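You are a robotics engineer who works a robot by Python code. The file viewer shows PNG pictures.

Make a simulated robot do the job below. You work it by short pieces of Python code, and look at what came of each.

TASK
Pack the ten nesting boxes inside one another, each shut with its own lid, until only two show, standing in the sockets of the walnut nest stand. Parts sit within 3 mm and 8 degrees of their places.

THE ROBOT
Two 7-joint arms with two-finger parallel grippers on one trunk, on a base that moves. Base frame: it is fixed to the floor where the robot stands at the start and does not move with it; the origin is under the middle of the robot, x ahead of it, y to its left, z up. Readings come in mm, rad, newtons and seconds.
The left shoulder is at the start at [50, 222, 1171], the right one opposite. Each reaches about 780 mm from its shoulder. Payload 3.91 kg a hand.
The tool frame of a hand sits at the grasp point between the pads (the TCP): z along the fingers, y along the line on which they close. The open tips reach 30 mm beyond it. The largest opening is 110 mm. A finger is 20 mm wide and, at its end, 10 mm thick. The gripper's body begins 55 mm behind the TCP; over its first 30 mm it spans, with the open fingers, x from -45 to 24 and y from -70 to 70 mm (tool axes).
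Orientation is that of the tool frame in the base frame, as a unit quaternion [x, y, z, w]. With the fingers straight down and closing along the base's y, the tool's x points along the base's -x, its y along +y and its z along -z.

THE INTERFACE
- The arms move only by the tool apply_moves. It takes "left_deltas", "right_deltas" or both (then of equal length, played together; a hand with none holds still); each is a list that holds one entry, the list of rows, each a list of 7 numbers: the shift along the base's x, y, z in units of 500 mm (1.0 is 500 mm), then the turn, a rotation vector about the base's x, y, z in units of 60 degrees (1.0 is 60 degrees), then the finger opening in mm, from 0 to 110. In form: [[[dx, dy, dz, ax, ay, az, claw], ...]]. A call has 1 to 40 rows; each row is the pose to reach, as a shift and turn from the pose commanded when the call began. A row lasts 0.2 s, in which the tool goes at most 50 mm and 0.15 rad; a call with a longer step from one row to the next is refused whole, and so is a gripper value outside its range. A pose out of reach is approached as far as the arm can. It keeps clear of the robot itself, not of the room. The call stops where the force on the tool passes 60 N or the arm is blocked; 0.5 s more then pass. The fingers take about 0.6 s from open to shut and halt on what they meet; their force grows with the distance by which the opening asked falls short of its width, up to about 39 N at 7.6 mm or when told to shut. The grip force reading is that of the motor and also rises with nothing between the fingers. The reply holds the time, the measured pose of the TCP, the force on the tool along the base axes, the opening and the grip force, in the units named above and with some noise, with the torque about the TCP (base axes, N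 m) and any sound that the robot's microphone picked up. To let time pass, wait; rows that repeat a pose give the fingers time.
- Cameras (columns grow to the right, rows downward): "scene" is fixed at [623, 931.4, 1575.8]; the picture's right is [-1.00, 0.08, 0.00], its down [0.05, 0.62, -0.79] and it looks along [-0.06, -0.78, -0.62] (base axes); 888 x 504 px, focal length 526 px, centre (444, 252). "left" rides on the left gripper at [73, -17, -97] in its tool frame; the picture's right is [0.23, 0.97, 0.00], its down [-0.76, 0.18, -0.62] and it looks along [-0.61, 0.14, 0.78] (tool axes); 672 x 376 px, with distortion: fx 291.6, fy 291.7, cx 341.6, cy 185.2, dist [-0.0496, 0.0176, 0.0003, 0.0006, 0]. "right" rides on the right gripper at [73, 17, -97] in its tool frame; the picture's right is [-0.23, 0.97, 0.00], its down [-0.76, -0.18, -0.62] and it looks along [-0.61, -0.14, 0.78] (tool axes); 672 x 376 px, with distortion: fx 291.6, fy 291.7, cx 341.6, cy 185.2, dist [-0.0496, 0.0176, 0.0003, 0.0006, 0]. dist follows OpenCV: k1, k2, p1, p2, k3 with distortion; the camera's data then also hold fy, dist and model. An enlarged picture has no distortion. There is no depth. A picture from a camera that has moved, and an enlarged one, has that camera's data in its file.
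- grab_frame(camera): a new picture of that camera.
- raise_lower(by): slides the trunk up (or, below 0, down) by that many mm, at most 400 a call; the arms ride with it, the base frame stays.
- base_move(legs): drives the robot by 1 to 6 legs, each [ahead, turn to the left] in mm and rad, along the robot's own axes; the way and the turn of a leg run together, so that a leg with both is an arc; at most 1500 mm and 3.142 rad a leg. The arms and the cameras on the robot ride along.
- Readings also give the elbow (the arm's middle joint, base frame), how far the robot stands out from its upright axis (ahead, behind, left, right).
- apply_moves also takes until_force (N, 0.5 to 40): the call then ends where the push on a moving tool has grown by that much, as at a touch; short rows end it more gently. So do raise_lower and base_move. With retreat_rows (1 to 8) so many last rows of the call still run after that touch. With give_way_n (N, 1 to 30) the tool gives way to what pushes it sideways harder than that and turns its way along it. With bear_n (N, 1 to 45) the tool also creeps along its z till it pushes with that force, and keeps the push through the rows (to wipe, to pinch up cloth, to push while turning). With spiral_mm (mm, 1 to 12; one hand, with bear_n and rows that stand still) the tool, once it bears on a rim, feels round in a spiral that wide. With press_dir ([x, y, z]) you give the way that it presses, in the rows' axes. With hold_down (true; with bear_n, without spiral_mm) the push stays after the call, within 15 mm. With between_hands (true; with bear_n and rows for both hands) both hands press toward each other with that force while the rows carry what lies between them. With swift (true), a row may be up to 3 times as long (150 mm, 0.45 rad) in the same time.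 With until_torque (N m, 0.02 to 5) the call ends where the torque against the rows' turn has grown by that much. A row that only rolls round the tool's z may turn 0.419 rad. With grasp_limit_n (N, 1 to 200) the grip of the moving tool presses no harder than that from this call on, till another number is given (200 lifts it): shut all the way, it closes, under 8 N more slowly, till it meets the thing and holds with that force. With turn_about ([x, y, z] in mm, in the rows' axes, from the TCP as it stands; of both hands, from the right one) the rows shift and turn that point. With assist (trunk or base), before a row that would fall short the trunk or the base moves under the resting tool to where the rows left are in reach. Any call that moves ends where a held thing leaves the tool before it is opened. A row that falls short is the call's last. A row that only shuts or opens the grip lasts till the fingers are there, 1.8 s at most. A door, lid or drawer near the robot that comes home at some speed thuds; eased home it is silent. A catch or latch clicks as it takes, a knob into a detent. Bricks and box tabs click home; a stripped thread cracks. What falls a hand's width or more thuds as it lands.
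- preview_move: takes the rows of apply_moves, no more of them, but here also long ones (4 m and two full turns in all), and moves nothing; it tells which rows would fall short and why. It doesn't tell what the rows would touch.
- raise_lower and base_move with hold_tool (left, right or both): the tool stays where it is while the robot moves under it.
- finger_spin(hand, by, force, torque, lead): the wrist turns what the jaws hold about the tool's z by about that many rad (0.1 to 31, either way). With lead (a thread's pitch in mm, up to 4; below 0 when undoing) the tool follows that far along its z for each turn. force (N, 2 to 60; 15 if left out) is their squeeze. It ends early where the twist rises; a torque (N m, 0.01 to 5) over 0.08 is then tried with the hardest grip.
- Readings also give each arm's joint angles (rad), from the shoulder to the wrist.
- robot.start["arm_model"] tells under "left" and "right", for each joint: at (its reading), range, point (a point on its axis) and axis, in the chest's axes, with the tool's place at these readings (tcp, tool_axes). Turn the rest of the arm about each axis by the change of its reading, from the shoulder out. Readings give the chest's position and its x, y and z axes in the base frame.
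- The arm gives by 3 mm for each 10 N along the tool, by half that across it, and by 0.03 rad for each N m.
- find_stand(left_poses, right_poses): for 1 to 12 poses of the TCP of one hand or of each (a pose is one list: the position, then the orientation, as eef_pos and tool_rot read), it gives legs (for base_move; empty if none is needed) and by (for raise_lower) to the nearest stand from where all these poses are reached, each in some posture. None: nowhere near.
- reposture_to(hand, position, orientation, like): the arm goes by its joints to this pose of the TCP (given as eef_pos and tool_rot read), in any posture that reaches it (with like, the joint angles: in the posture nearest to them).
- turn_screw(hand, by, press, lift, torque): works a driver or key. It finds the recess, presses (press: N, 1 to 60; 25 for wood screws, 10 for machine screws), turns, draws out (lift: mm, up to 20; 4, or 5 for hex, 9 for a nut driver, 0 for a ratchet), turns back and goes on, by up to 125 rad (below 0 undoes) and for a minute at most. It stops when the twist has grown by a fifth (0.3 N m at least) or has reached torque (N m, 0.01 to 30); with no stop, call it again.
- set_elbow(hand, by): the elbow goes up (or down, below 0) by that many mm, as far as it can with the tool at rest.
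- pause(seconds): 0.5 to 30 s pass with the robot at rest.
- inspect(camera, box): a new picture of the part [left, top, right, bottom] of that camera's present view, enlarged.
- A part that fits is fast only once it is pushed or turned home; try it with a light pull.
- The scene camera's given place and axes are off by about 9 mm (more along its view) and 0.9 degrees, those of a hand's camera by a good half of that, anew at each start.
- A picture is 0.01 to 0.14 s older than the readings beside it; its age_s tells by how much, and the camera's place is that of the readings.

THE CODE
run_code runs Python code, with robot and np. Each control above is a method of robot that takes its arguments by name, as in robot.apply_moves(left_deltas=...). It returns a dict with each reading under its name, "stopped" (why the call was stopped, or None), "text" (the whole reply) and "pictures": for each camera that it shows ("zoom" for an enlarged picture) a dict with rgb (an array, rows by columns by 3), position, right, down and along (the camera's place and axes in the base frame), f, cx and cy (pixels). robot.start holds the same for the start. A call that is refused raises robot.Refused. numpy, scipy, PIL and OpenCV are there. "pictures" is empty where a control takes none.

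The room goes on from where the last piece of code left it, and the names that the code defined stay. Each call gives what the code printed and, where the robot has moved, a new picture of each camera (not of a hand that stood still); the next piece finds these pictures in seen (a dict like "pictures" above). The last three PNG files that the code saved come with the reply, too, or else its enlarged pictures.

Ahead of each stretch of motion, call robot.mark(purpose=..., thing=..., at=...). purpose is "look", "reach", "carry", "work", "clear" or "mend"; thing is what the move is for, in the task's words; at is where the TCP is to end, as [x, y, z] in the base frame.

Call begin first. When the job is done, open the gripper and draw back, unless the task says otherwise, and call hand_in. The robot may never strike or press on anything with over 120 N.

Request:
begin()

```text
The code runs in /workdir/runs/start0.
time_s: 0.0
left_eef_pos: [286.9, 184.6, 1169.3]
left_tool_rot: [-0.001, 1.0, -0.001, 0.0]
left_force: [-0.4, -0.4, -0.3]
left_ft_torque: [0.03, 0.01, -0.02]
left_opening: 110.1
left_grasp_force: 0.1
left_joint angles: [1.894, 0.906, -1.176, 2.19, -0.997, 1.948, -1.702]
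left_elbow: [234.4, 445.9, 1239.8]
right_eef_pos: [392.3, -97.0, 1183.2]
right_tool_rot: [0.001, 1.0, 0.0, 0.0]
right_force: [-0.1, 0.3, 0.2]
right_ft_torque: [-0.02, 0.01, -0.02]
right_opening: 109.8
right_grasp_force: 0.0
right_joint angles: [2.225, 0.52, -1.726, 1.702, -0.99, 1.676, -1.972]
right_elbow: [264.0, -352.2, 1330.9]
trunk travel left (down, up): [-413.0, 69.0]
robot x, y, heading: [-1.5, -2.0, -0.001]
stands out: [437.0, 293.0, 512.0, 416.0]
chest position: [0.1, -0.7, 1172.1]
chest axes: [[1.0, 0.0, 0.0], [0.0, 1.0, 0.0], [0.0, 0.0, 1.0]]
at 0 s; pictures: scene, right, left
```

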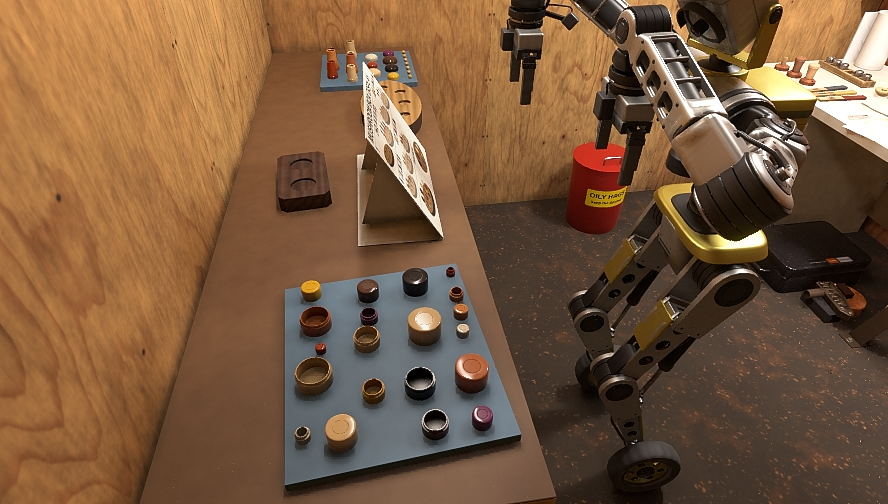

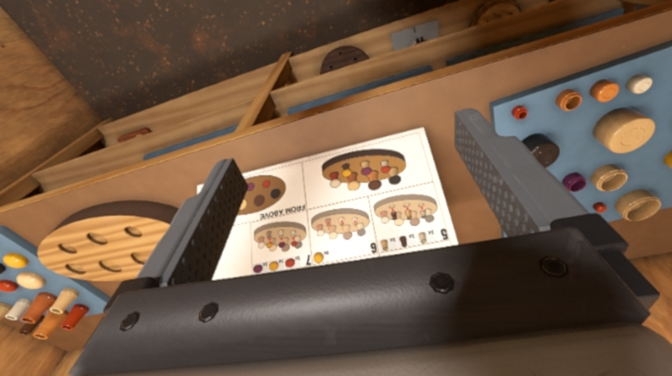

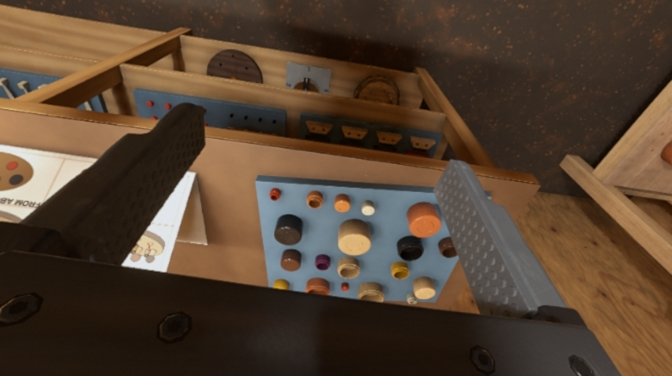

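```python
print(robot.start.keys())
from PIL import Image
r=robot.inspect(camera="scene", box=[270,250,530,500])
print(r['text'])
z=r['pictures']['zoom']; print({k:(v if k!='rgb' else v.shape) for k,v in z.items()})
Image.fromarray(z['rgb']).save('a.png')
r=robot.inspect(camera="scene", box=[250,130,370,230])
Image.fromarray(r['pictures']['zoom']['rgb']).save('b.png')
r=robot.inspect(camera="right", box=[190,110,470,290])
Image.fromarray(r['pictures']['zoom']['rgb']).rotate(180).save('c.png')
for c,p in robot.start['pictures'].items(): print(c,{k:(v if k!='rgb' else v.shape) for k,v in p.items()})
print(robot.start['arm_model'])
```

```text
dict_keys(['stopped', 'text', 'time_s', 'left_eef_pos', 'left_tool_rot', 'left_force', 'left_ft_torque', 'left_opening', 'left_grasp_force', 'left_joint angles', 'left_elbow', 'right_eef_pos', 'right_tool_rot', 'right_force', 'right_ft_torque', 'right_opening', 'right_grasp_force', 'right_joint angles', 'right_elbow', 'trunk travel left (down, up)', 'robot x, y, heading', 'stands out', 'chest position', 'chest axes', 'pictures', 'arm_model'])
2.02 times; it has an f, cx and cy of its own
{'position': array([ 623. ,  931.4, 1575.8]), 'right': array([-0.997 ,  0.0773,  0.    ]), 'down': array([ 0.0477,  0.6161, -0.7862]), 'along': array([-0.0607, -0.7839, -0.6179]), 'f': 1061.4, 'cx': 532.7, 'cy': 4.0, 'age_s': 0.031, 'rgb': (504, 888, 3)}
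scene {'position': array([ 623. ,  931.4, 1575.8]), 'right': array([-0.997 ,  0.0773,  0.    ]), 'down': array([ 0.0477,  0.6161, -0.7862]), 'along': array([-0.0607, -0.7839, -0.6179]), 'f': 526.5, 'cx': 444.0, 'cy': 252.0, 'age_s': 0.031, 'rgb': (504, 888, 3)}
right {'position': array([ 318.9,  -81.2, 1279.7]), 'right': array([ 2.293e-01,  9.734e-01, -3.000e-04]), 'down': array([ 0.761 , -0.1791,  0.6235]), 'along': array([ 0.6069, -0.1432, -0.7818]), 'f': 291.6, 'cx': 341.6, 'cy': 185.2, 'fy': 291.7, 'dist': array([-0.0496,  0.0176,  0.0003,  0.0006,  0.    ]), 'model': 'radial', 'age_s': 0.05, 'rgb': (376, 672, 3)}
left {'position': array([ 213.4,  167.6, 1266.1]), 'right': array([-0.2298,  0.9733, -0.0018]), 'down': array([0.7602, 0.1807, 0.624 ]), 'along': array([ 0.6076,  0.142 , -0.7814]), 'f': 291.6, 'cx': 341.6, 'cy': 185.2, 'fy': 291.7, 'dist': array([-0.0496,  0.0176,  0.0003,  0.0006,  0.    ]), 'model': 'radial', 'age_s': 0.029, 'rgb': (376, 672, 3)}
{'left': {'at': [1.89403, 0.90583, -1.17722, 2.19056, -0.99623, 1.94866, -1.70082], 'range': [[-1.15192, 2.96706], [-0.40143, 2.56563], [-2.56563, 2.56563], [0.03491, 2.51327], [-2.86234, 2.86234], [-2.00713, 2.00713], [-3.00197, 3.00197]], 'point': [[50.0, 157.8, 0.0], [50.0, 222.2, 0.0], [102.2, 292.5, 17.5], [235.4, 445.0, 70.2], [262.8, 366.4, 114.4], [286.7, 186.0, 186.9], [286.7, 185.9, 131.9]], 'axis': [[0.0, -1.0, 0.0], [-0.3177, 0.0, 0.9482], [-0.585, -0.787, -0.196], [0.5796, -0.2366, -0.7798], [-0.122, 0.9209, -0.3701], [0.9913, 0.1314, 0.0], [-0.0002, 0.0013, 1.0]], 'slides': [False, False, False, False, False, False, False], 'tcp': [286.7, 185.8, -3.1], 'tool_axes': [[-1.0, -0.0016, -0.0002], [-0.0016, 1.0, -0.0013], [0.0002, -0.0013, -1.0]]}, 'right': {'at': [2.22495, 0.51976, -1.72596, 1.701, -0.98925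, 1.67639, -1.97222], 'range': [[-1.15192, 2.96706], [-0.40143, 2.56563], [-2.56563, 2.56563], [0.03491, 2.51327], [-2.86234, 2.86234], [-2.00713, 2.00713], [-3.00197, 3.00197]], 'point': [[50.0, -157.8, 0.0], [50.0, -222.2, 0.0], [111.5, -266.6, 47.2], [264.7, -352.9, 160.7], [315.5, -276.2, 181.4], [391.9, -97.1, 202.1], [391.9, -97.0, 147.1]], 'axis': [[0.0, -1.0, 0.0], [0.6085, 0.0, -0.7936], [0.6888, -0.4966, 0.5281], [-0.5402, 0.1342, 0.8308], [0.3899, 0.9147, 0.1058], [-0.9199, 0.3922, -0.0003], [0.0005, 0.0003, -1.0]], 'slides': [False, False, False, False, False, False, False], 'tcp': [392.0, -97.0, 12.1], 'tool_axes': [[-1.0, 0.0015, -0.0005], [0.0015, 1.0, 0.0003], [0.0005, 0.0003, -1.0]]}}
at 0 s; pictures: a.png, b.png, c.png
```

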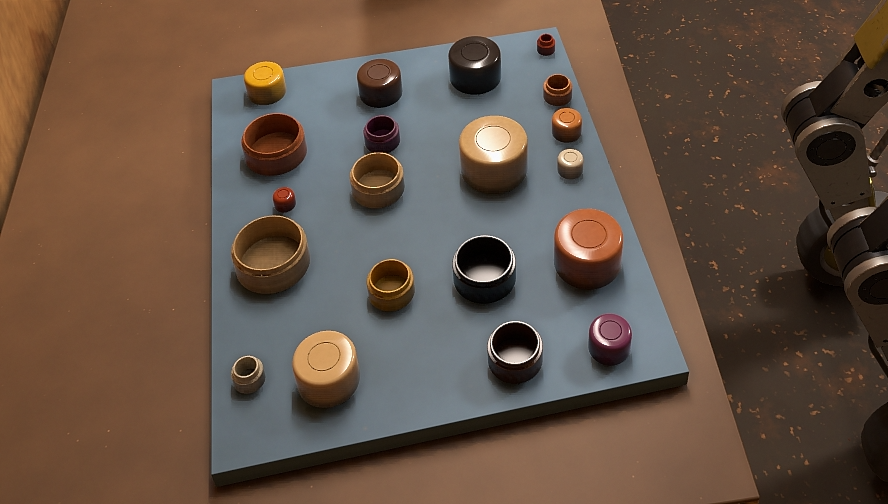

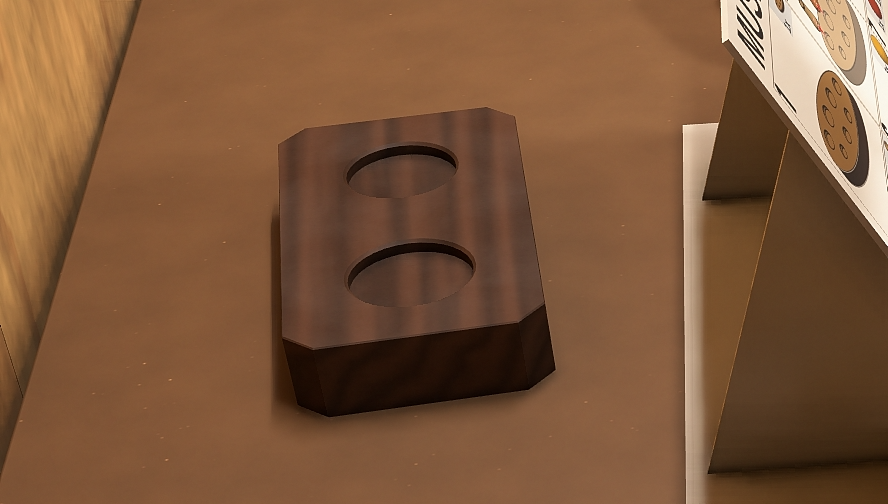

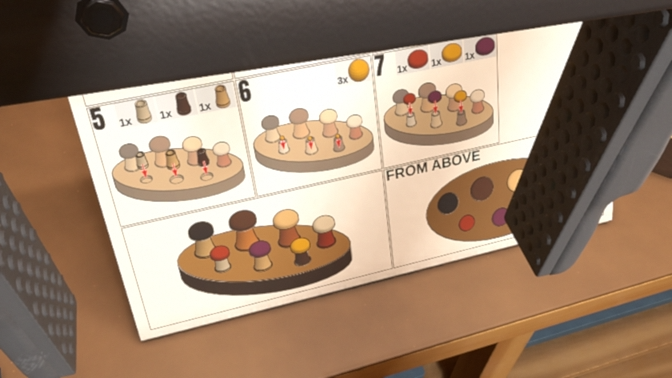

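```python
import cv2, pickle
Z={}
def zoom(cam,box,name=None):
    r=robot.inspect(camera=cam, box=[int(b) for b in box]); z=r['pictures']['zoom']
    if name: Image.fromarray(z['rgb']).save(name+'.png'); Z[name]=z
    return z
zoom('scene',[280,262,420,342],'s1')
zoom('scene',[380,258,500,348],'s2')
zoom('left',[245,165,475,305],'l0')
for n in ['s1','s2','l0']: print({k:(v if k!='rgb' else v.shape) for k,v in Z[n].items()})
```

```text
{'position': array([ 623. ,  931.4, 1575.8]), 'right': array([-0.997 ,  0.0773,  0.    ]), 'down': array([ 0.0477,  0.6161, -0.7862]), 'along': array([-0.0607, -0.7839, -0.6179]), 'f': 3317.0, 'cx': 1036.2, 'cy': -63.0, 'age_s': 0.031, 'rgb': (504, 888, 3)}
{'position': array([ 623. ,  931.4, 1575.8]), 'right': array([-0.997 ,  0.0773,  0.    ]), 'down': array([ 0.0477,  0.6161, -0.7862]), 'along': array([-0.0607, -0.7839, -0.6179]), 'f': 2948.4, 'cx': 466.4, 'cy': -33.6, 'age_s': 0.031, 'rgb': (504, 888, 3)}
{'position': array([ 213.4,  167.6, 1266.1]), 'right': array([-0.2298,  0.9733, -0.0018]), 'down': array([0.7602, 0.1807, 0.624 ]), 'along': array([ 0.6076,  0.142 , -0.7814]), 'f': 775.0, 'cx': 285.9, 'cy': 54.1, 'age_s': 0.029, 'rgb': (378, 672, 3)}
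at 0 s; pictures: s1.png, s2.png, l0.png
```

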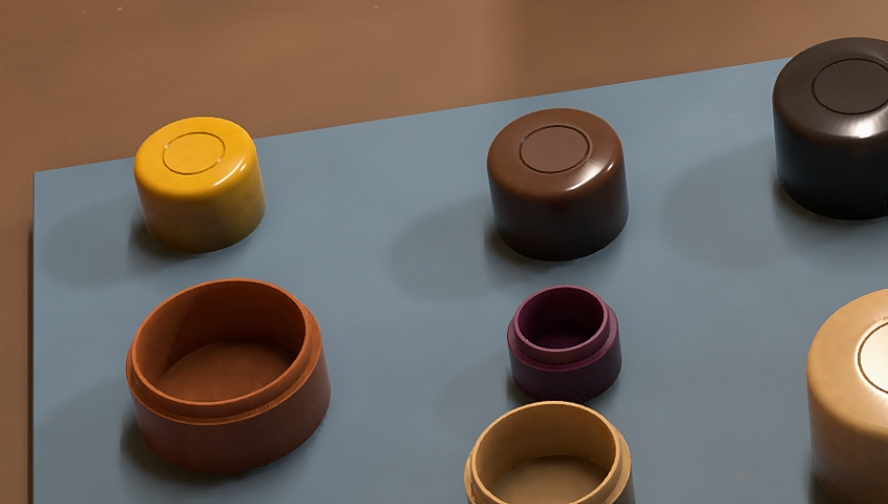

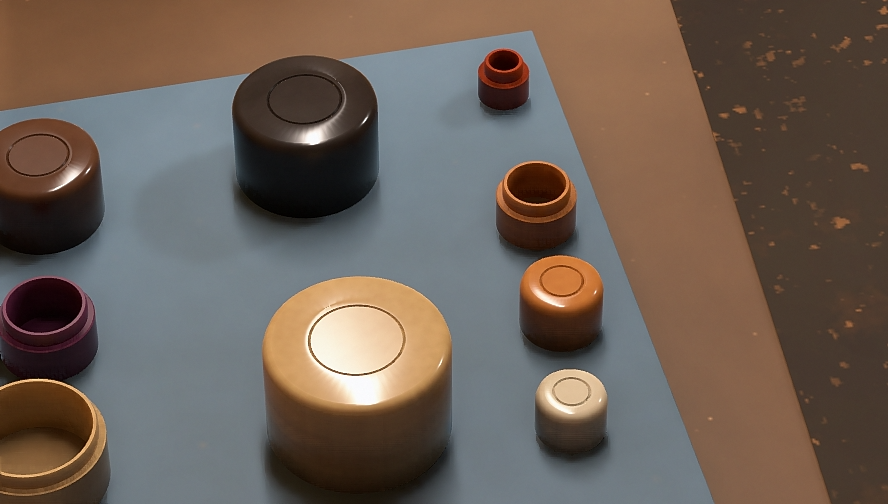

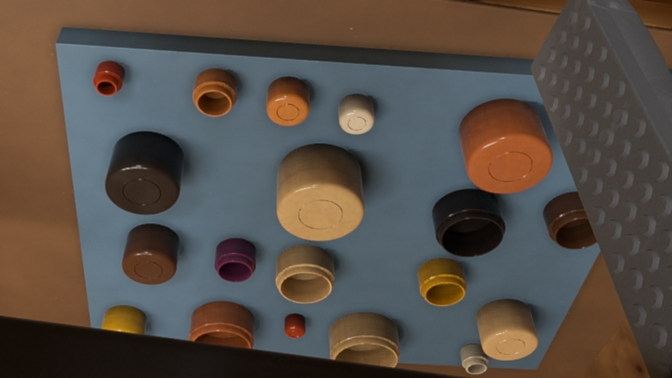

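```python
zoom('scene',[280,335,420,415],'s3')
zoom('scene',[390,345,530,445],'s4')
zoom('right',[485,40,672,230],'r0')
```

```text
at 0 s; pictures: s3.png, s4.png, r0.png
```

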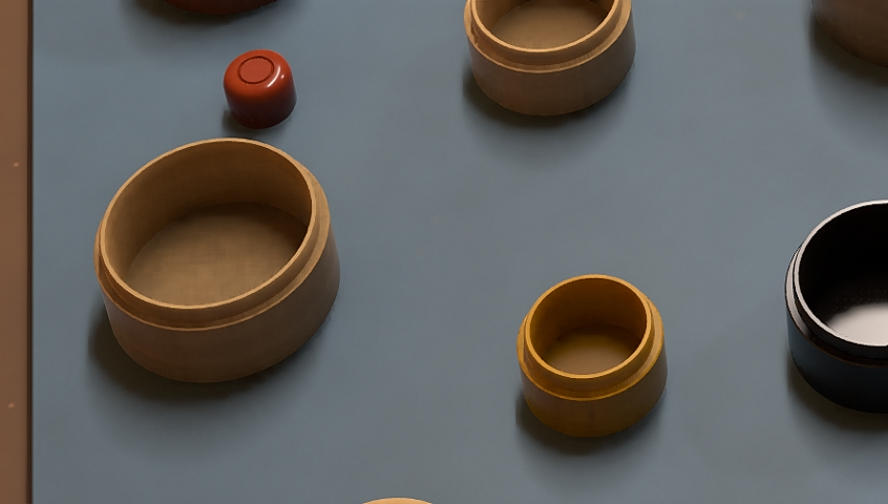

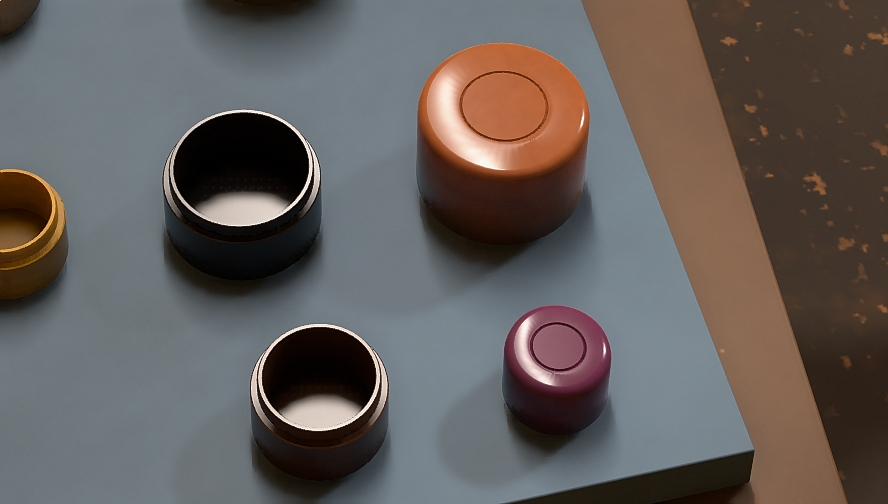

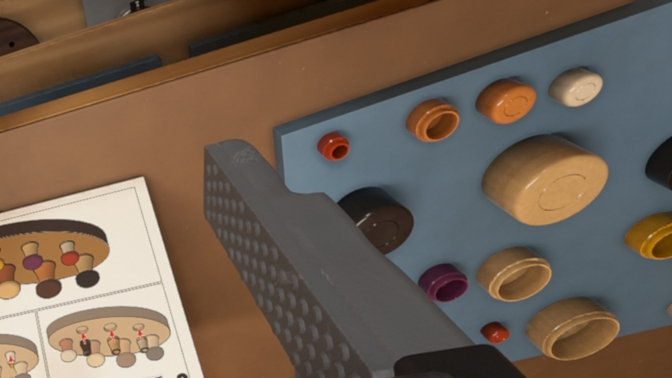

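```python
zoom('scene',[280,400,420,490],'s5')
def ray(c,u,v):
    if 'dist' in c:
        K=np.array([[c['f'],0,c['cx']],[0,c['fy'],c['cy']],[0,0,1]])
        x,y=cv2.undistortPoints(np.array([[[u,v]]],float),K,np.array(c['dist']))[0,0]
    else: x=(u-c['cx'])/c['f']; y=(v-c['cy'])/c['f']
    d=c['right']*x+c['down']*y+c['along']
    return np.array(c['position'],float), d/np.linalg.norm(d)
def tri(rs):
    A=np.zeros((3,3));b=np.zeros(3)
    for o,d in rs:
        M=np.eye(3)-np.outer(d,d);A+=M;b+=M@o
    p=np.linalg.solve(A,b)
    return p,[round(float(np.linalg.norm(np.cross(p-o,d))),1) for o,d in rs]
def onz(c,u,v,z):
    o,d=ray(c,u,v); return o+d*(z-o[2])/d[2]
np.set_printoptions(precision=2,suppress=True,linewidth=160)
F={'corner':[('s2',532,31),('l0',56,43),('r0',281,135)],
'redbox':[('s2',504,61),('l0',106,85),('r0',339,151)],
'orbox':[('s2',536,183),('l0',214,103),('r0',441,126)],
'orlid':[('s2',562,281),('l0',288,112),('r0',517,106)],
'whlid':[('s2',572,391),('l0',357,122),('r0',586,90)],
'biglid':[('s2',357,340),('l0',320,215),('r0',564,193)],
'blacklid':[('s2',305,99),('l0',141,192)],
'terralid':[('s4',504,106),('l0',511,167)],
'purbox':[('s1',563,319),('l0',235,267),('r0',449,287)],
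'yelbox':[('s3',591,326),('l0',445,290)],
'brlid':[('s1',554,148),('l0',148,269)],
}
for k,v in F.items():
    print(k,*tri([ray(Z[n],u,w) for n,u,w in v]), tri([ray(Z[n],u,w) for n,u,w in v[:2]])[0], tri([ray(Z[n],u,w) for n,u,w in v[1:]])[0] if len(v)>2 else '')
```

```text
corner [534.53  94.32 883.95] [0.7, 1.2, 1.1] [534.02  95.6  885.23] [536.66  94.7  881.27]
redbox [548.11 129.38 899.67] [0.7, 1.1, 1.1] [547.51 130.48 900.75] [550.47 130.04 896.91]
orbox [543.87 196.54 901.81] [1.4, 2.4, 2.3] [543.02 198.6  904.29] [548.02 198.37 897.16]
orlid [540.23 243.85 901.74] [1.7, 2.6, 2.6] [539.34 245.82 904.32] [544.65 246.22 896.99]
whlid [541.49 289.77 898.01] [1.5, 3.1, 3.1] [540.73 291.91 901.12] [546.53 293.45 892.13]
biglid [608.7  283.22 920.83] [2.0, 3.4, 2.7] [608.06 285.13 923.49] [612.31 284.66 918.42]
blacklid [619.7  164.27 918.24] [1.3, 1.3] [619.7  164.27 918.24] 
terralid [537.95 393.34 920.74] [1.0, 1.0] [537.95 393.34 920.74] 
purbox [706.09 242.17 901.27] [0.2, 3.1, 3.0] [706.05 243.8  903.92] [707.75 242.89 899.95]
yelbox [693.71 409.46 905.81] [1.3, 1.3] [693.71 409.46 905.81] 
brlid [710.43 179.33 912.94] [1.4, 1.4] [710.43 179.33 912.94]
at 0 s; pictures: s5.png
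```

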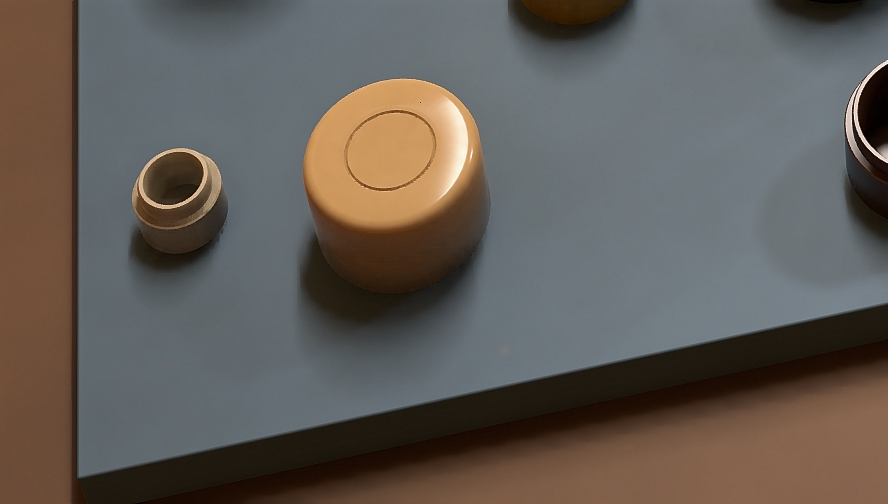

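```python
S0=robot.start['pictures']['scene']
names=['red','white','orange','purple','yellow','brown','beech','black','terra','maple']
px={'B':{'red':(451,272),'white':(302,435),'orange':(456,294),'purple':(369,316),'yellow':(373,391),'brown':(435,425),'beech':(366,339),'black':(420,384),'terra':(316,321),'maple':(314,376)},
    'L':{'red':(321,349),'white':(463,331),'orange':(461,312),'purple':(482,418),'yellow':(311,291),'brown':(368,291),'beech':(341,433),'black':(415,282),'terra':(472,373),'maple':(424,326)}}
for t in 'BL':
    for n in names:
        u,v=px[t][n]
        Z['s'+t+n]=zoom('scene',[u-74,v-42,u+74,v+42])
def crop(z,c,h,s):
    im=z['rgb']; M=np.array([[s,0,h*s-c[0]*s],[0,s,h*s-c[1]*s]],float)
    return cv2.warpAffine(im,M,(int(2*h*s),int(2*h*s)),flags=cv2.INTER_CUBIC)
def gam(im,g=0.65): return (255*(im/255.)**g).astype(np.uint8)
Image.fromarray(gam(np.hstack([crop(Z['sBred'],(444,252),50,5),crop(Z['sBwhite'],(444,252),62.5,4),crop(Z['sBorange'],(444,252),62.5,4)]))).save('a.png')
Image.fromarray(gam(np.hstack([crop(Z['sLred'],(444,252),50,5),crop(Z['sLwhite'],(444,252),62.5,4),crop(Z['sLorange'],(444,252),62.5,4)]))).save('b.png')
Image.fromarray(gam(np.hstack([crop(Z['sByellow'],(444,252),87.5,4),crop(Z['sBmaple'],(444,252),140,2.5)]))).save('c.png')
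print(Z['sBred']['f'],Z['sBred']['cx'],Z['sBred']['cy'])
for n,uv,z in [('tray1',(285,289),883),('tray2',(455,264),883),('tray3',(521,434),883),('tray4',(285,485),883),('edge',(555,497),867),('edge2',(440,130),867),('sock1',(303,184),905),('sock2',(301,164),905),('signb1',(442,239),868),('signb2',(359,245),868),('signb3',(358,155),868),('wheelL',(645,490),0),('wheelR',(590,392),0),('wall',(140,500),867),('wall2',(272,53),867)]:
    print(n,onz(S0,*uv,z))
```

```text
3159.0 402.0 132.0
tray1 [873.86 145.15 883.  ]
tray2 [535.35  94.31 883.  ]
tray3 [475.03 495.61 883.  ]
tray4 [810.58 547.93 883.  ]
edge [443.81 584.9  867.  ]
edge2 [ 518.6  -576.98  867.  ]
sock1 [ 883.   -217.23  905.  ]
sock2 [ 901.69 -320.42  905.  ]
signb1 [554.3  -14.02 868.  ]
signb2 [739.08  -6.09 868.  ]
signb3 [ 762.7  -430.22  868.  ]
wheelL [-56.6  160.92   0.  ]
wheelR [   4.68 -209.33    0.  ]
wall [1008.47  545.29  867.  ]
wall2 [ 1168.79 -1371.33   867.  ]
at 0 s; pictures: a.png, b.png, c.png
```

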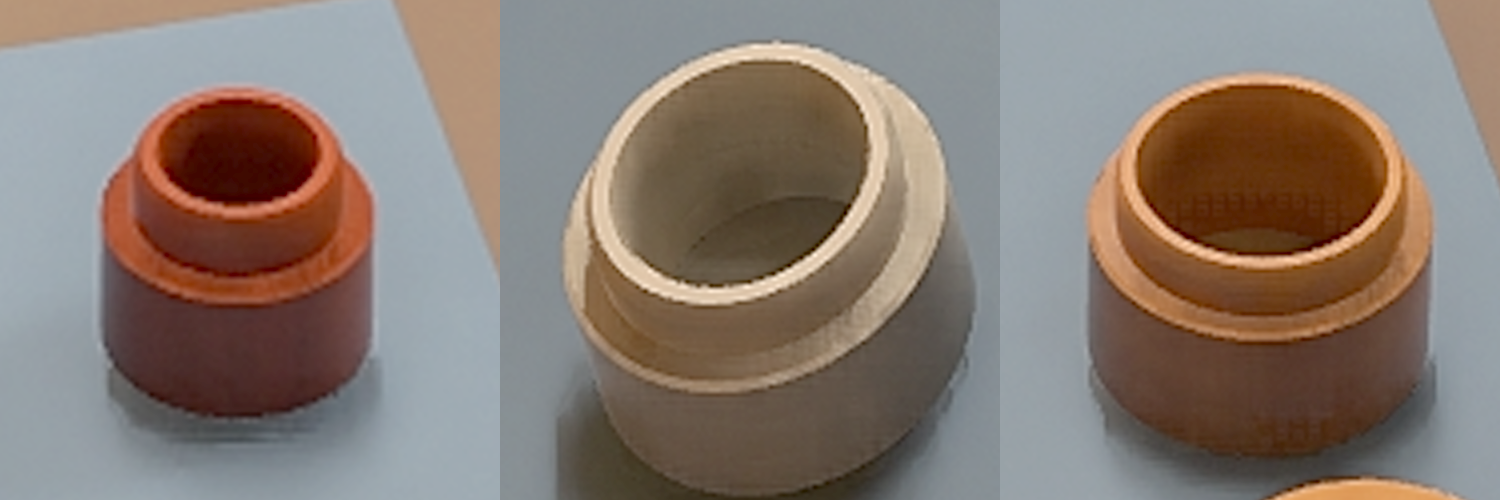

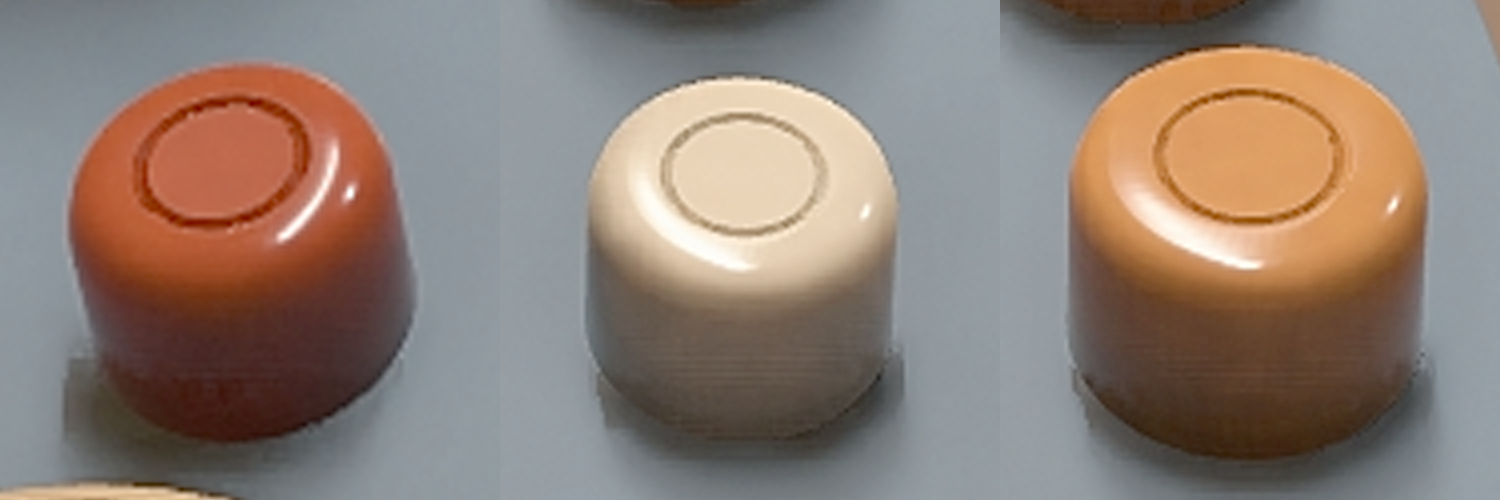

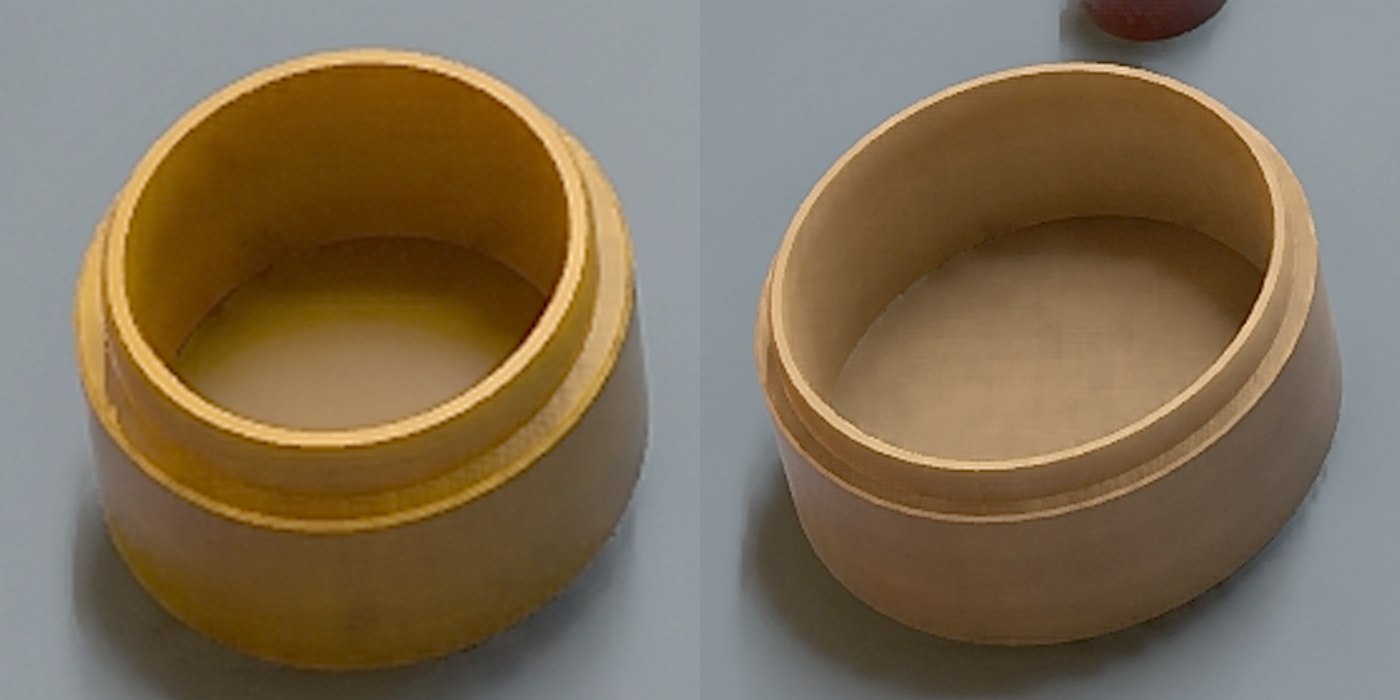

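```python
lib=r'''
import numpy as np, cv2
from scipy.ndimage import map_coordinates, gaussian_filter
from scipy.optimize import least_squares
from scipy.spatial.transform import Rotation as Rot
from PIL import Image
def camR(c):
    R=np.array([c['right'],c['down'],c['along']],float); U,_,V=np.linalg.svd(R); return U@V
def proj(c,P):
    q=(np.atleast_2d(P)-c['position'])@camR(c).T
    x=q[:,0]/q[:,2]; y=q[:,1]/q[:,2]
    if 'dist' in c:
        k1,k2,p1,p2,k3=c['dist']; r2=x*x+y*y; s=1+k1*r2+k2*r2*r2
        x,y=x*s+2*p1*x*y+p2*(r2+2*x*x), y*s+p1*(r2+2*y*y)+2*p2*x*y
    return np.stack([c['f']*x+c['cx']-0.5,c.get('fy',c['f'])*y+c['cy']-0.5],1)
def circ(x,y,z,r,a):
    P=np.stack([x+r*np.cos(a),y+r*np.sin(a),np.full(len(a),z)],1); T=np.stack([-np.sin(a),np.cos(a),0*a],1); return P,T
def viewang(c,x,y,R):
    d=c['position'][:2]-[x,y]; D=np.hypot(*d); return np.arctan2(d[1],d[0]), np.arccos(min(0.98,R/D))
def sides(c,x,y,z0,z1,R,n=10):
    a0,w=viewang(c,x,y,R); zs=np.linspace(z0,z1,n); P=[]
    for s in (-1,1): P.append(np.stack([np.full(n,x+R*np.cos(a0+s*w)),np.full(n,y+R*np.sin(a0+s*w)),zs],1))
    return np.vstack(P),np.tile([0,0,1.],(2*n,1))
def box_model(c,p):
    x,y,z,R=p['x'],p['y'],p['z'],p['R']; a0,w=viewang(c,x,y,R); Ri=R-p['wi']; Rn=R-p['wn']; h=p['hs']+p['hn']
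    E={}
    E['in']=circ(x,y,z+h,Ri,a0+np.linspace(0,2*np.pi,72,endpoint=False))
    E['outb']=circ(x,y,z+h,Rn,a0+np.pi+np.linspace(-.55,.55,14))
    E['sh']=circ(x,y,z+p['hs'],R,a0+np.linspace(-w-.25,w+.25,40))
    E['bot']=circ(x,y,z,R,a0+np.linspace(-w,w,36))
    E['side']=sides(c,x,y,z+1,z+p['hs']-1,R)
    E['floor']=circ(x,y,z+p['hf'],Ri,a0+np.pi+np.linspace(-.6,.6,16))
    return E
def lid_model(c,p):
    x,y,z,R,H,rc=p['x'],p['y'],p['z'],p['R'],p['H'],p['rc']; a0,w=viewang(c,x,y,R); E={}
    E['ring']=circ(x,y,z+H,p['Rr'],a0+np.linspace(0,2*np.pi,48,endpoint=False))
    E['bot']=circ(x,y,z,R,a0+np.linspace(-w,w,36))
    E['side']=sides(c,x,y,z+1,z+H-rc,R)
    a=a0+np.linspace(w+.05,2*np.pi-w-.05,40); C,T=circ(x,y,z+H-rc,R-rc,a); er=np.stack([np.cos(a),np.sin(a),0*a],1)
    V=c['position']-C; vr=(V*er).sum(1); vz=V[:,2]; ph=np.arctan2(vz,vr)-np.arccos(rc/np.hypot(vr,vz))
    E['top']=(C+rc*(np.cos(ph)[:,None]*er+np.sin(ph)[:,None]*np.array([0,0,1.])),T)
    return E
def prep(c,sig=1.0):
    if c.get('_sig')!=sig:
        c['_im']=np.stack([gaussian_filter((c['rgb'][...,k]/255.)**0.7,sig) for k in range(3)]); c['_sig']=sig
    return c['_im']
def search(c,P,T,rng,ridge=False,sig=1.0):
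    im=prep(c,sig); u=proj(c,P); t=proj(c,P+0.05*T)-u; t/=np.linalg.norm(t,axis=1)[:,None]+1e-12; n=np.stack([t[:,1],-t[:,0]],1)
    s=np.arange(-rng-4*sig,rng+4*sig+.01,0.25); pr=0
    for dt in (-2,-1,0,1,2):
        Q=u[:,None]+s[None,:,None]*n[:,None]+dt*sig*t[:,None]
        pr=pr+np.stack([map_coordinates(im[k],[Q[...,1],Q[...,0]],order=1,mode='nearest') for k in range(3)],-1)/5
    pr=gaussian_filter(pr,(0,2,0),mode='nearest')
    if ridge:
        L=pr.sum(-1); k=int(10*sig); g=np.minimum(np.roll(L,k,1)-L,np.roll(L,-k,1)-L).clip(0)+0.25*(np.roll(L,k,1)+np.roll(L,-k,1)-2*L).clip(0)
        g=g/10
    else: g=np.linalg.norm(np.gradient(pr,0.25,axis=1),axis=-1)
    pk=(g>=np.roll(g,1,1))&(g>=np.roll(g,-1,1))&(np.abs(s)<=rng)
    sc=g*pk*np.exp(-0.5*(s/rng)**2*1.5); i=sc.argmax(1); r=np.arange(len(u)); st=(g*pk)[r,i]
    i=i.clip(1,len(s)-2); a,b,d=g[r,i-1],g[r,i],g[r,i+1]; off=s[i]+0.25*np.clip(0.5*(a-d)/(a-2*b+d-1e-12),-.5,.5)
    H,W=c['rgb'].shape[:2]; ok=(u[:,0]>3)&(u[:,0]<W-4)&(u[:,1]>3)&(u[:,1]<H-4)
    wt=np.clip(st*sig/0.015,0,1)*ok*(st*sig>0.003)
    if 'vis' in c: wt=wt*c['vis'](P)
    return u+off[:,None]*n,n,wt
def fit(cs,model,p,free,use,rngs=(10,6,4,2.5,2),sig=1.0):
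    if isinstance(cs,dict): cs=[cs]
    p=dict(p)
    for rng in rngs:
        obs=[]
        for c in cs:
            E=model(c,p); obs.append({k:search(c,*E[k],rng,k=='ring',sig) for k in use})
        def res(v):
            q=dict(p); q.update(zip(free,v)); out=[]
            for c,o in zip(cs,obs):
                E=model(c,q)
                for k in use: out.append(((proj(c,E[k][0])-o[k][0])*o[k][1]).sum(1)*o[k][2])
            out.append(0.02*(np.array(v)-[p[k] for k in free]))
            return np.concatenate(out)
        r=least_squares(res,[p[k] for k in free],loss='cauchy',f_scale=max(0.4,rng/5)); p.update(zip(free,map(float,r.x)))
    w=np.concatenate([o[k][2] for o in obs for k in use]); f=r.fun[:len(w)]
    p['err']=float(np.median(np.abs(f[w>.3]))) if (w>.3).any() else 9; p['n']=int(((w>.3)&(np.abs(f)<sig)).sum()); p['obs']=obs
    return p
def draw(c,items,size=400,pad=15,g=0.7):
    U=[proj(c,E[k][0][(c['vis'](E[k][0])>0) if 'vis' in c else slice(None)]) for m,p,use in items for E in [m(c,p)] for k in use]; U=np.vstack(U)
    lo=U.min(0)-pad; hi=U.max(0)+pad; s=size/(hi-lo).max(); ce=(lo+hi)/2
    M=np.array([[s,0,size/2-ce[0]*s],[0,s,size/2-ce[1]*s]]); im=cv2.warpAffine((255*(c['rgb']/255.)**g).astype(np.uint8),M,(size,size),flags=cv2.INTER_CUBIC)
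    for q in U@M[:,:2].T+M[:,2]: cv2.circle(im,(int(q[0]*16),int(q[1]*16)),16,(0,255,0),-1,cv2.LINE_AA,4)
    return im
def tile(ims,n,name):
    while len(ims)%n: ims=ims+[ims[0]*0]
    Image.fromarray(np.vstack([np.hstack(ims[i:i+n]) for i in range(0,len(ims),n)])).save(name)
def pp(p): return ' '.join(f'{k}={v:.2f}' for k,v in p.items() if k!='obs')
'''
open('lib.py','w').write(lib); exec(lib)
ZT=883.
B={};L={};ib=[];il=[]
for i,n in enumerate(names):
    R=9.2+2.4*i
    c=Z['sB'+n]; hs=10+1.4*i; P=onz(S0,*px['B'][n],ZT+hs/2+2)
    p=dict(x=P[0],y=P[1],z=ZT,R=R,wi=3.6,wn=2.4,hs=hs,hn=5,hf=2)
    p=fit(c,box_model,p,['x','y','R'],['in','bot','side','sh'],(14,10,8))
    p=fit(c,box_model,p,['x','y','R','hs'],['in','bot','side','sh'],(8,5,4))
    p=fit(c,box_model,p,['x','y','R','hs','hn','wi','wn'],['in','bot','side','sh','outb'],(3,2,1.5))
    B[n]=p; print(n,pp(p)); ib.append(draw(c,[(box_model,p,['in','bot','side','sh','outb','floor'])],330))
for i,n in enumerate(names):
    R=B[n]['R']
    c=Z['sL'+n]; H=16+2.6*i; P=onz(S0,*px['L'][n],ZT+H/2)
    p=dict(x=P[0],y=P[1],z=ZT,R=R,H=H,rc=3.5,Rr=R/2)
    p=fit(c,lid_model,p,['x','y','R','H'],['top','bot','side'],(14,10,8,5))
    p['Rr']=p['R']/2
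    p=fit(c,lid_model,p,['x','y','R','H','rc','Rr'],['top','bot','side','ring'],(6,4,3,2))
    L[n]=p; print(n,pp(p)); il.append(draw(c,[(lid_model,p,['top','bot','side','ring'])],330))
tile(ib,5,'a.png');tile(il,5,'b.png')
```

```text
red x=547.32 y=127.63 z=883.00 R=9.07 wi=3.60 wn=3.51 hs=10.07 hn=5.70 hf=2.00 err=0.10 n=178.00
white x=794.71 y=478.02 z=883.00 R=11.30 wi=3.60 wn=2.50 hs=11.07 hn=5.53 hf=2.00 err=0.13 n=178.00
orange x=542.17 y=196.08 z=883.00 R=13.60 wi=3.57 wn=3.50 hs=12.72 hn=5.65 hf=2.00 err=0.17 n=181.00
purple x=706.25 y=242.72 z=883.00 R=15.88 wi=3.58 wn=3.50 hs=13.61 hn=5.71 hf=2.00 err=0.16 n=170.00
yellow x=693.60 y=408.60 z=883.00 R=18.08 wi=3.56 wn=2.39 hs=14.63 hn=5.68 hf=2.00 err=0.18 n=180.00
brown x=600.66 y=476.44 z=883.00 R=19.96 wi=3.25 wn=2.09 hs=17.05 hn=5.03 hf=2.00 err=0.22 n=147.00
beech x=708.03 y=299.34 z=883.00 R=22.60 wi=3.49 wn=2.17 hs=17.15 hn=5.78 hf=2.00 err=0.22 n=176.00
black x=620.10 y=400.67 z=883.00 R=24.77 wi=3.51 wn=2.26 hs=19.37 hn=4.79 hf=2.00 err=0.21 n=164.00
terra x=800.77 y=250.61 z=883.00 R=27.12 wi=3.45 wn=3.28 hs=19.67 hn=5.95 hf=2.00 err=0.28 n=177.00
maple x=789.53 y=373.67 z=883.00 R=29.30 wi=3.43 wn=2.20 hs=21.77 hn=4.85 hf=2.00 err=0.28 n=163.00
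red x=786.32 y=311.80 z=883.00 R=8.92 H=13.59 rc=3.09 Rr=4.57 err=0.17 n=141.00
white x=540.62 y=293.85 z=883.00 R=11.18 H=19.40 rc=2.80 Rr=5.63 err=0.14 n=130.00
orange x=539.01 y=247.60 z=883.00 R=13.41 H=22.31 rc=2.74 Rr=6.79 err=0.17 n=136.00
purple x=529.81 y=471.19 z=883.00 R=15.72 H=21.15 rc=3.06 Rr=7.95 err=0.13 n=140.00
yellow x=818.39 y=169.04 z=883.00 R=17.84 H=24.54 rc=2.20 Rr=9.19 err=0.14 n=136.00
brown x=709.88 y=178.48 z=883.00 R=20.26 H=27.05 rc=2.79 Rr=10.28 err=0.20 n=144.00
beech x=737.17 y=482.50 z=883.00 R=22.44 H=29.23 rc=2.67 Rr=11.31 err=0.23 n=141.00
black x=619.12 y=162.81 z=883.00 R=24.81 H=32.54 rc=2.86 Rr=12.58 err=0.21 n=143.00
terra x=536.82 y=391.60 z=883.00 R=26.99 H=34.68 rc=2.71 Rr=13.64 err=0.24 n=143.00
maple x=606.87 y=284.14 z=883.00 R=29.32 H=37.62 rc=2.41 Rr=14.83 err=0.22 n=140.00
at 0 s; pictures: a.png, b.png
```

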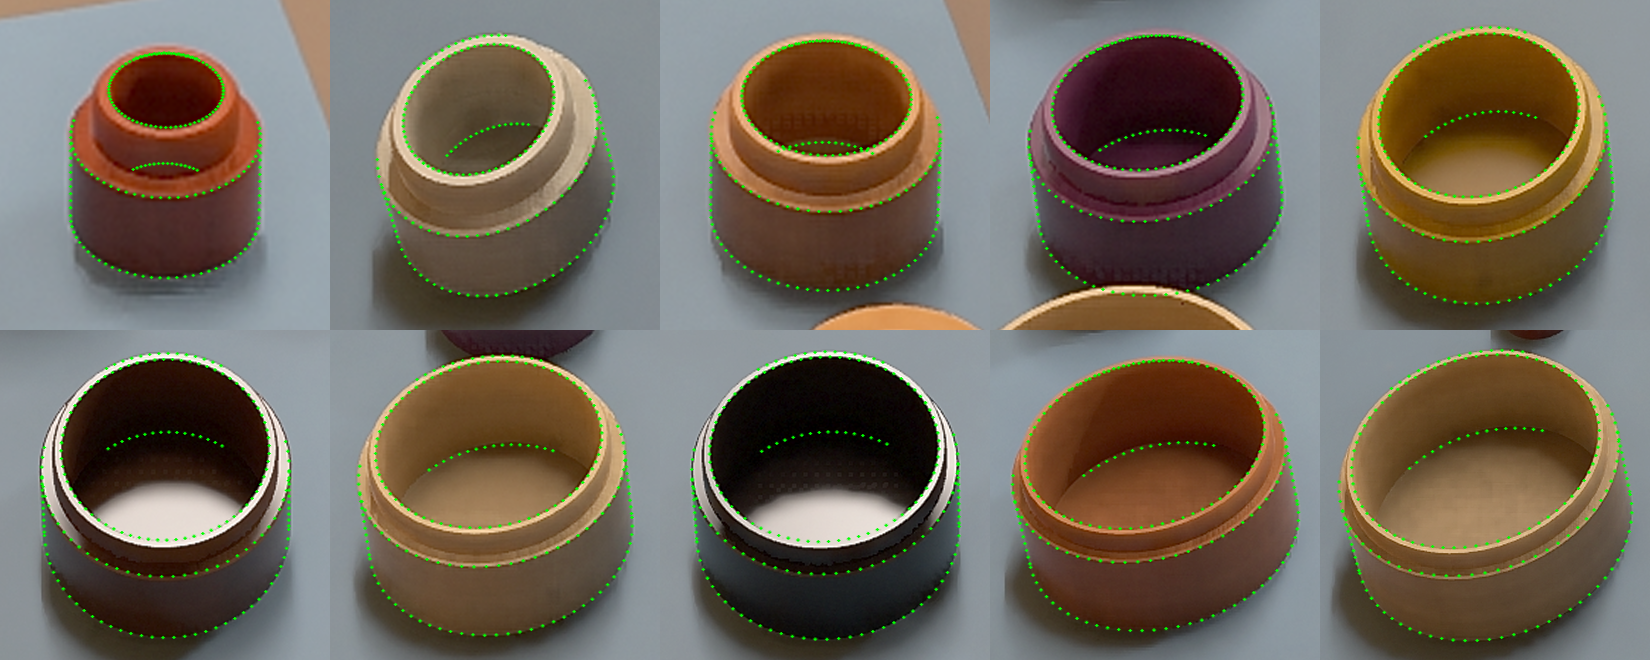

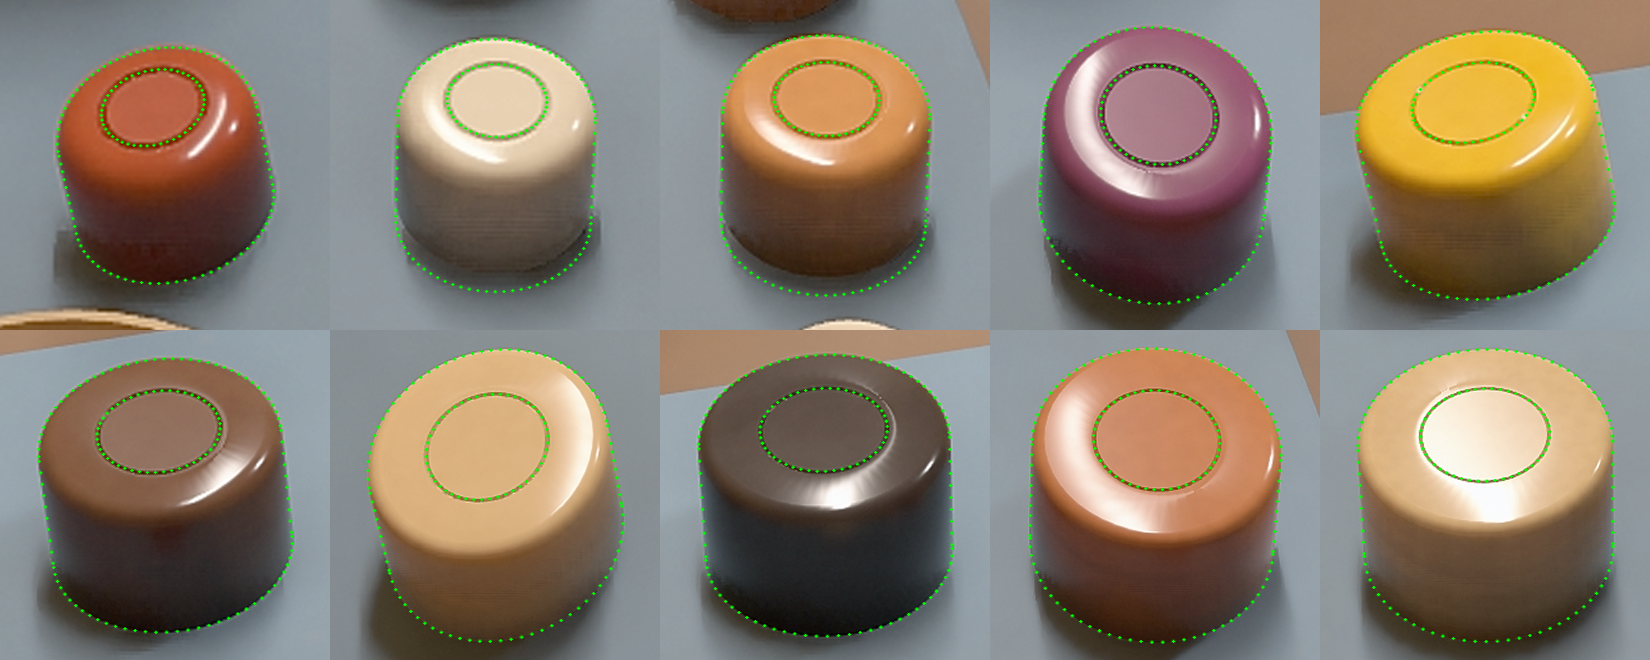

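```python
zoom('scene',[540,170,800,500],'k')
zoom('left',[0,0,560,200],'lk')
zoom('right',[60,0,600,200],'rk')
a=[robot.grab_frame(camera='left') for _ in range(6)]
print(a[0].keys(), a[0]['text'])
for r in a: p=r['pictures']['left']; print(p['position'],np.round(p['along'],4).tolist())
```

```text
dict_keys(['stopped', 'text', 'taken', 'pictures']) taken
[ 213.4  167.6 1266.1] [0.6076, 0.142, -0.7814]
[ 213.4  167.6 1266.1] [0.6076, 0.142, -0.7814]
[ 213.4  167.6 1266.1] [0.6076, 0.142, -0.7814]
[ 213.4  167.6 1266.1] [0.6076, 0.142, -0.7814]
[ 213.4  167.6 1266.1] [0.6076, 0.142, -0.7814]
[ 213.4  167.6 1266.1] [0.6076, 0.142, -0.7814]
at 0 s; pictures: k.png, lk.png, rk.png
```

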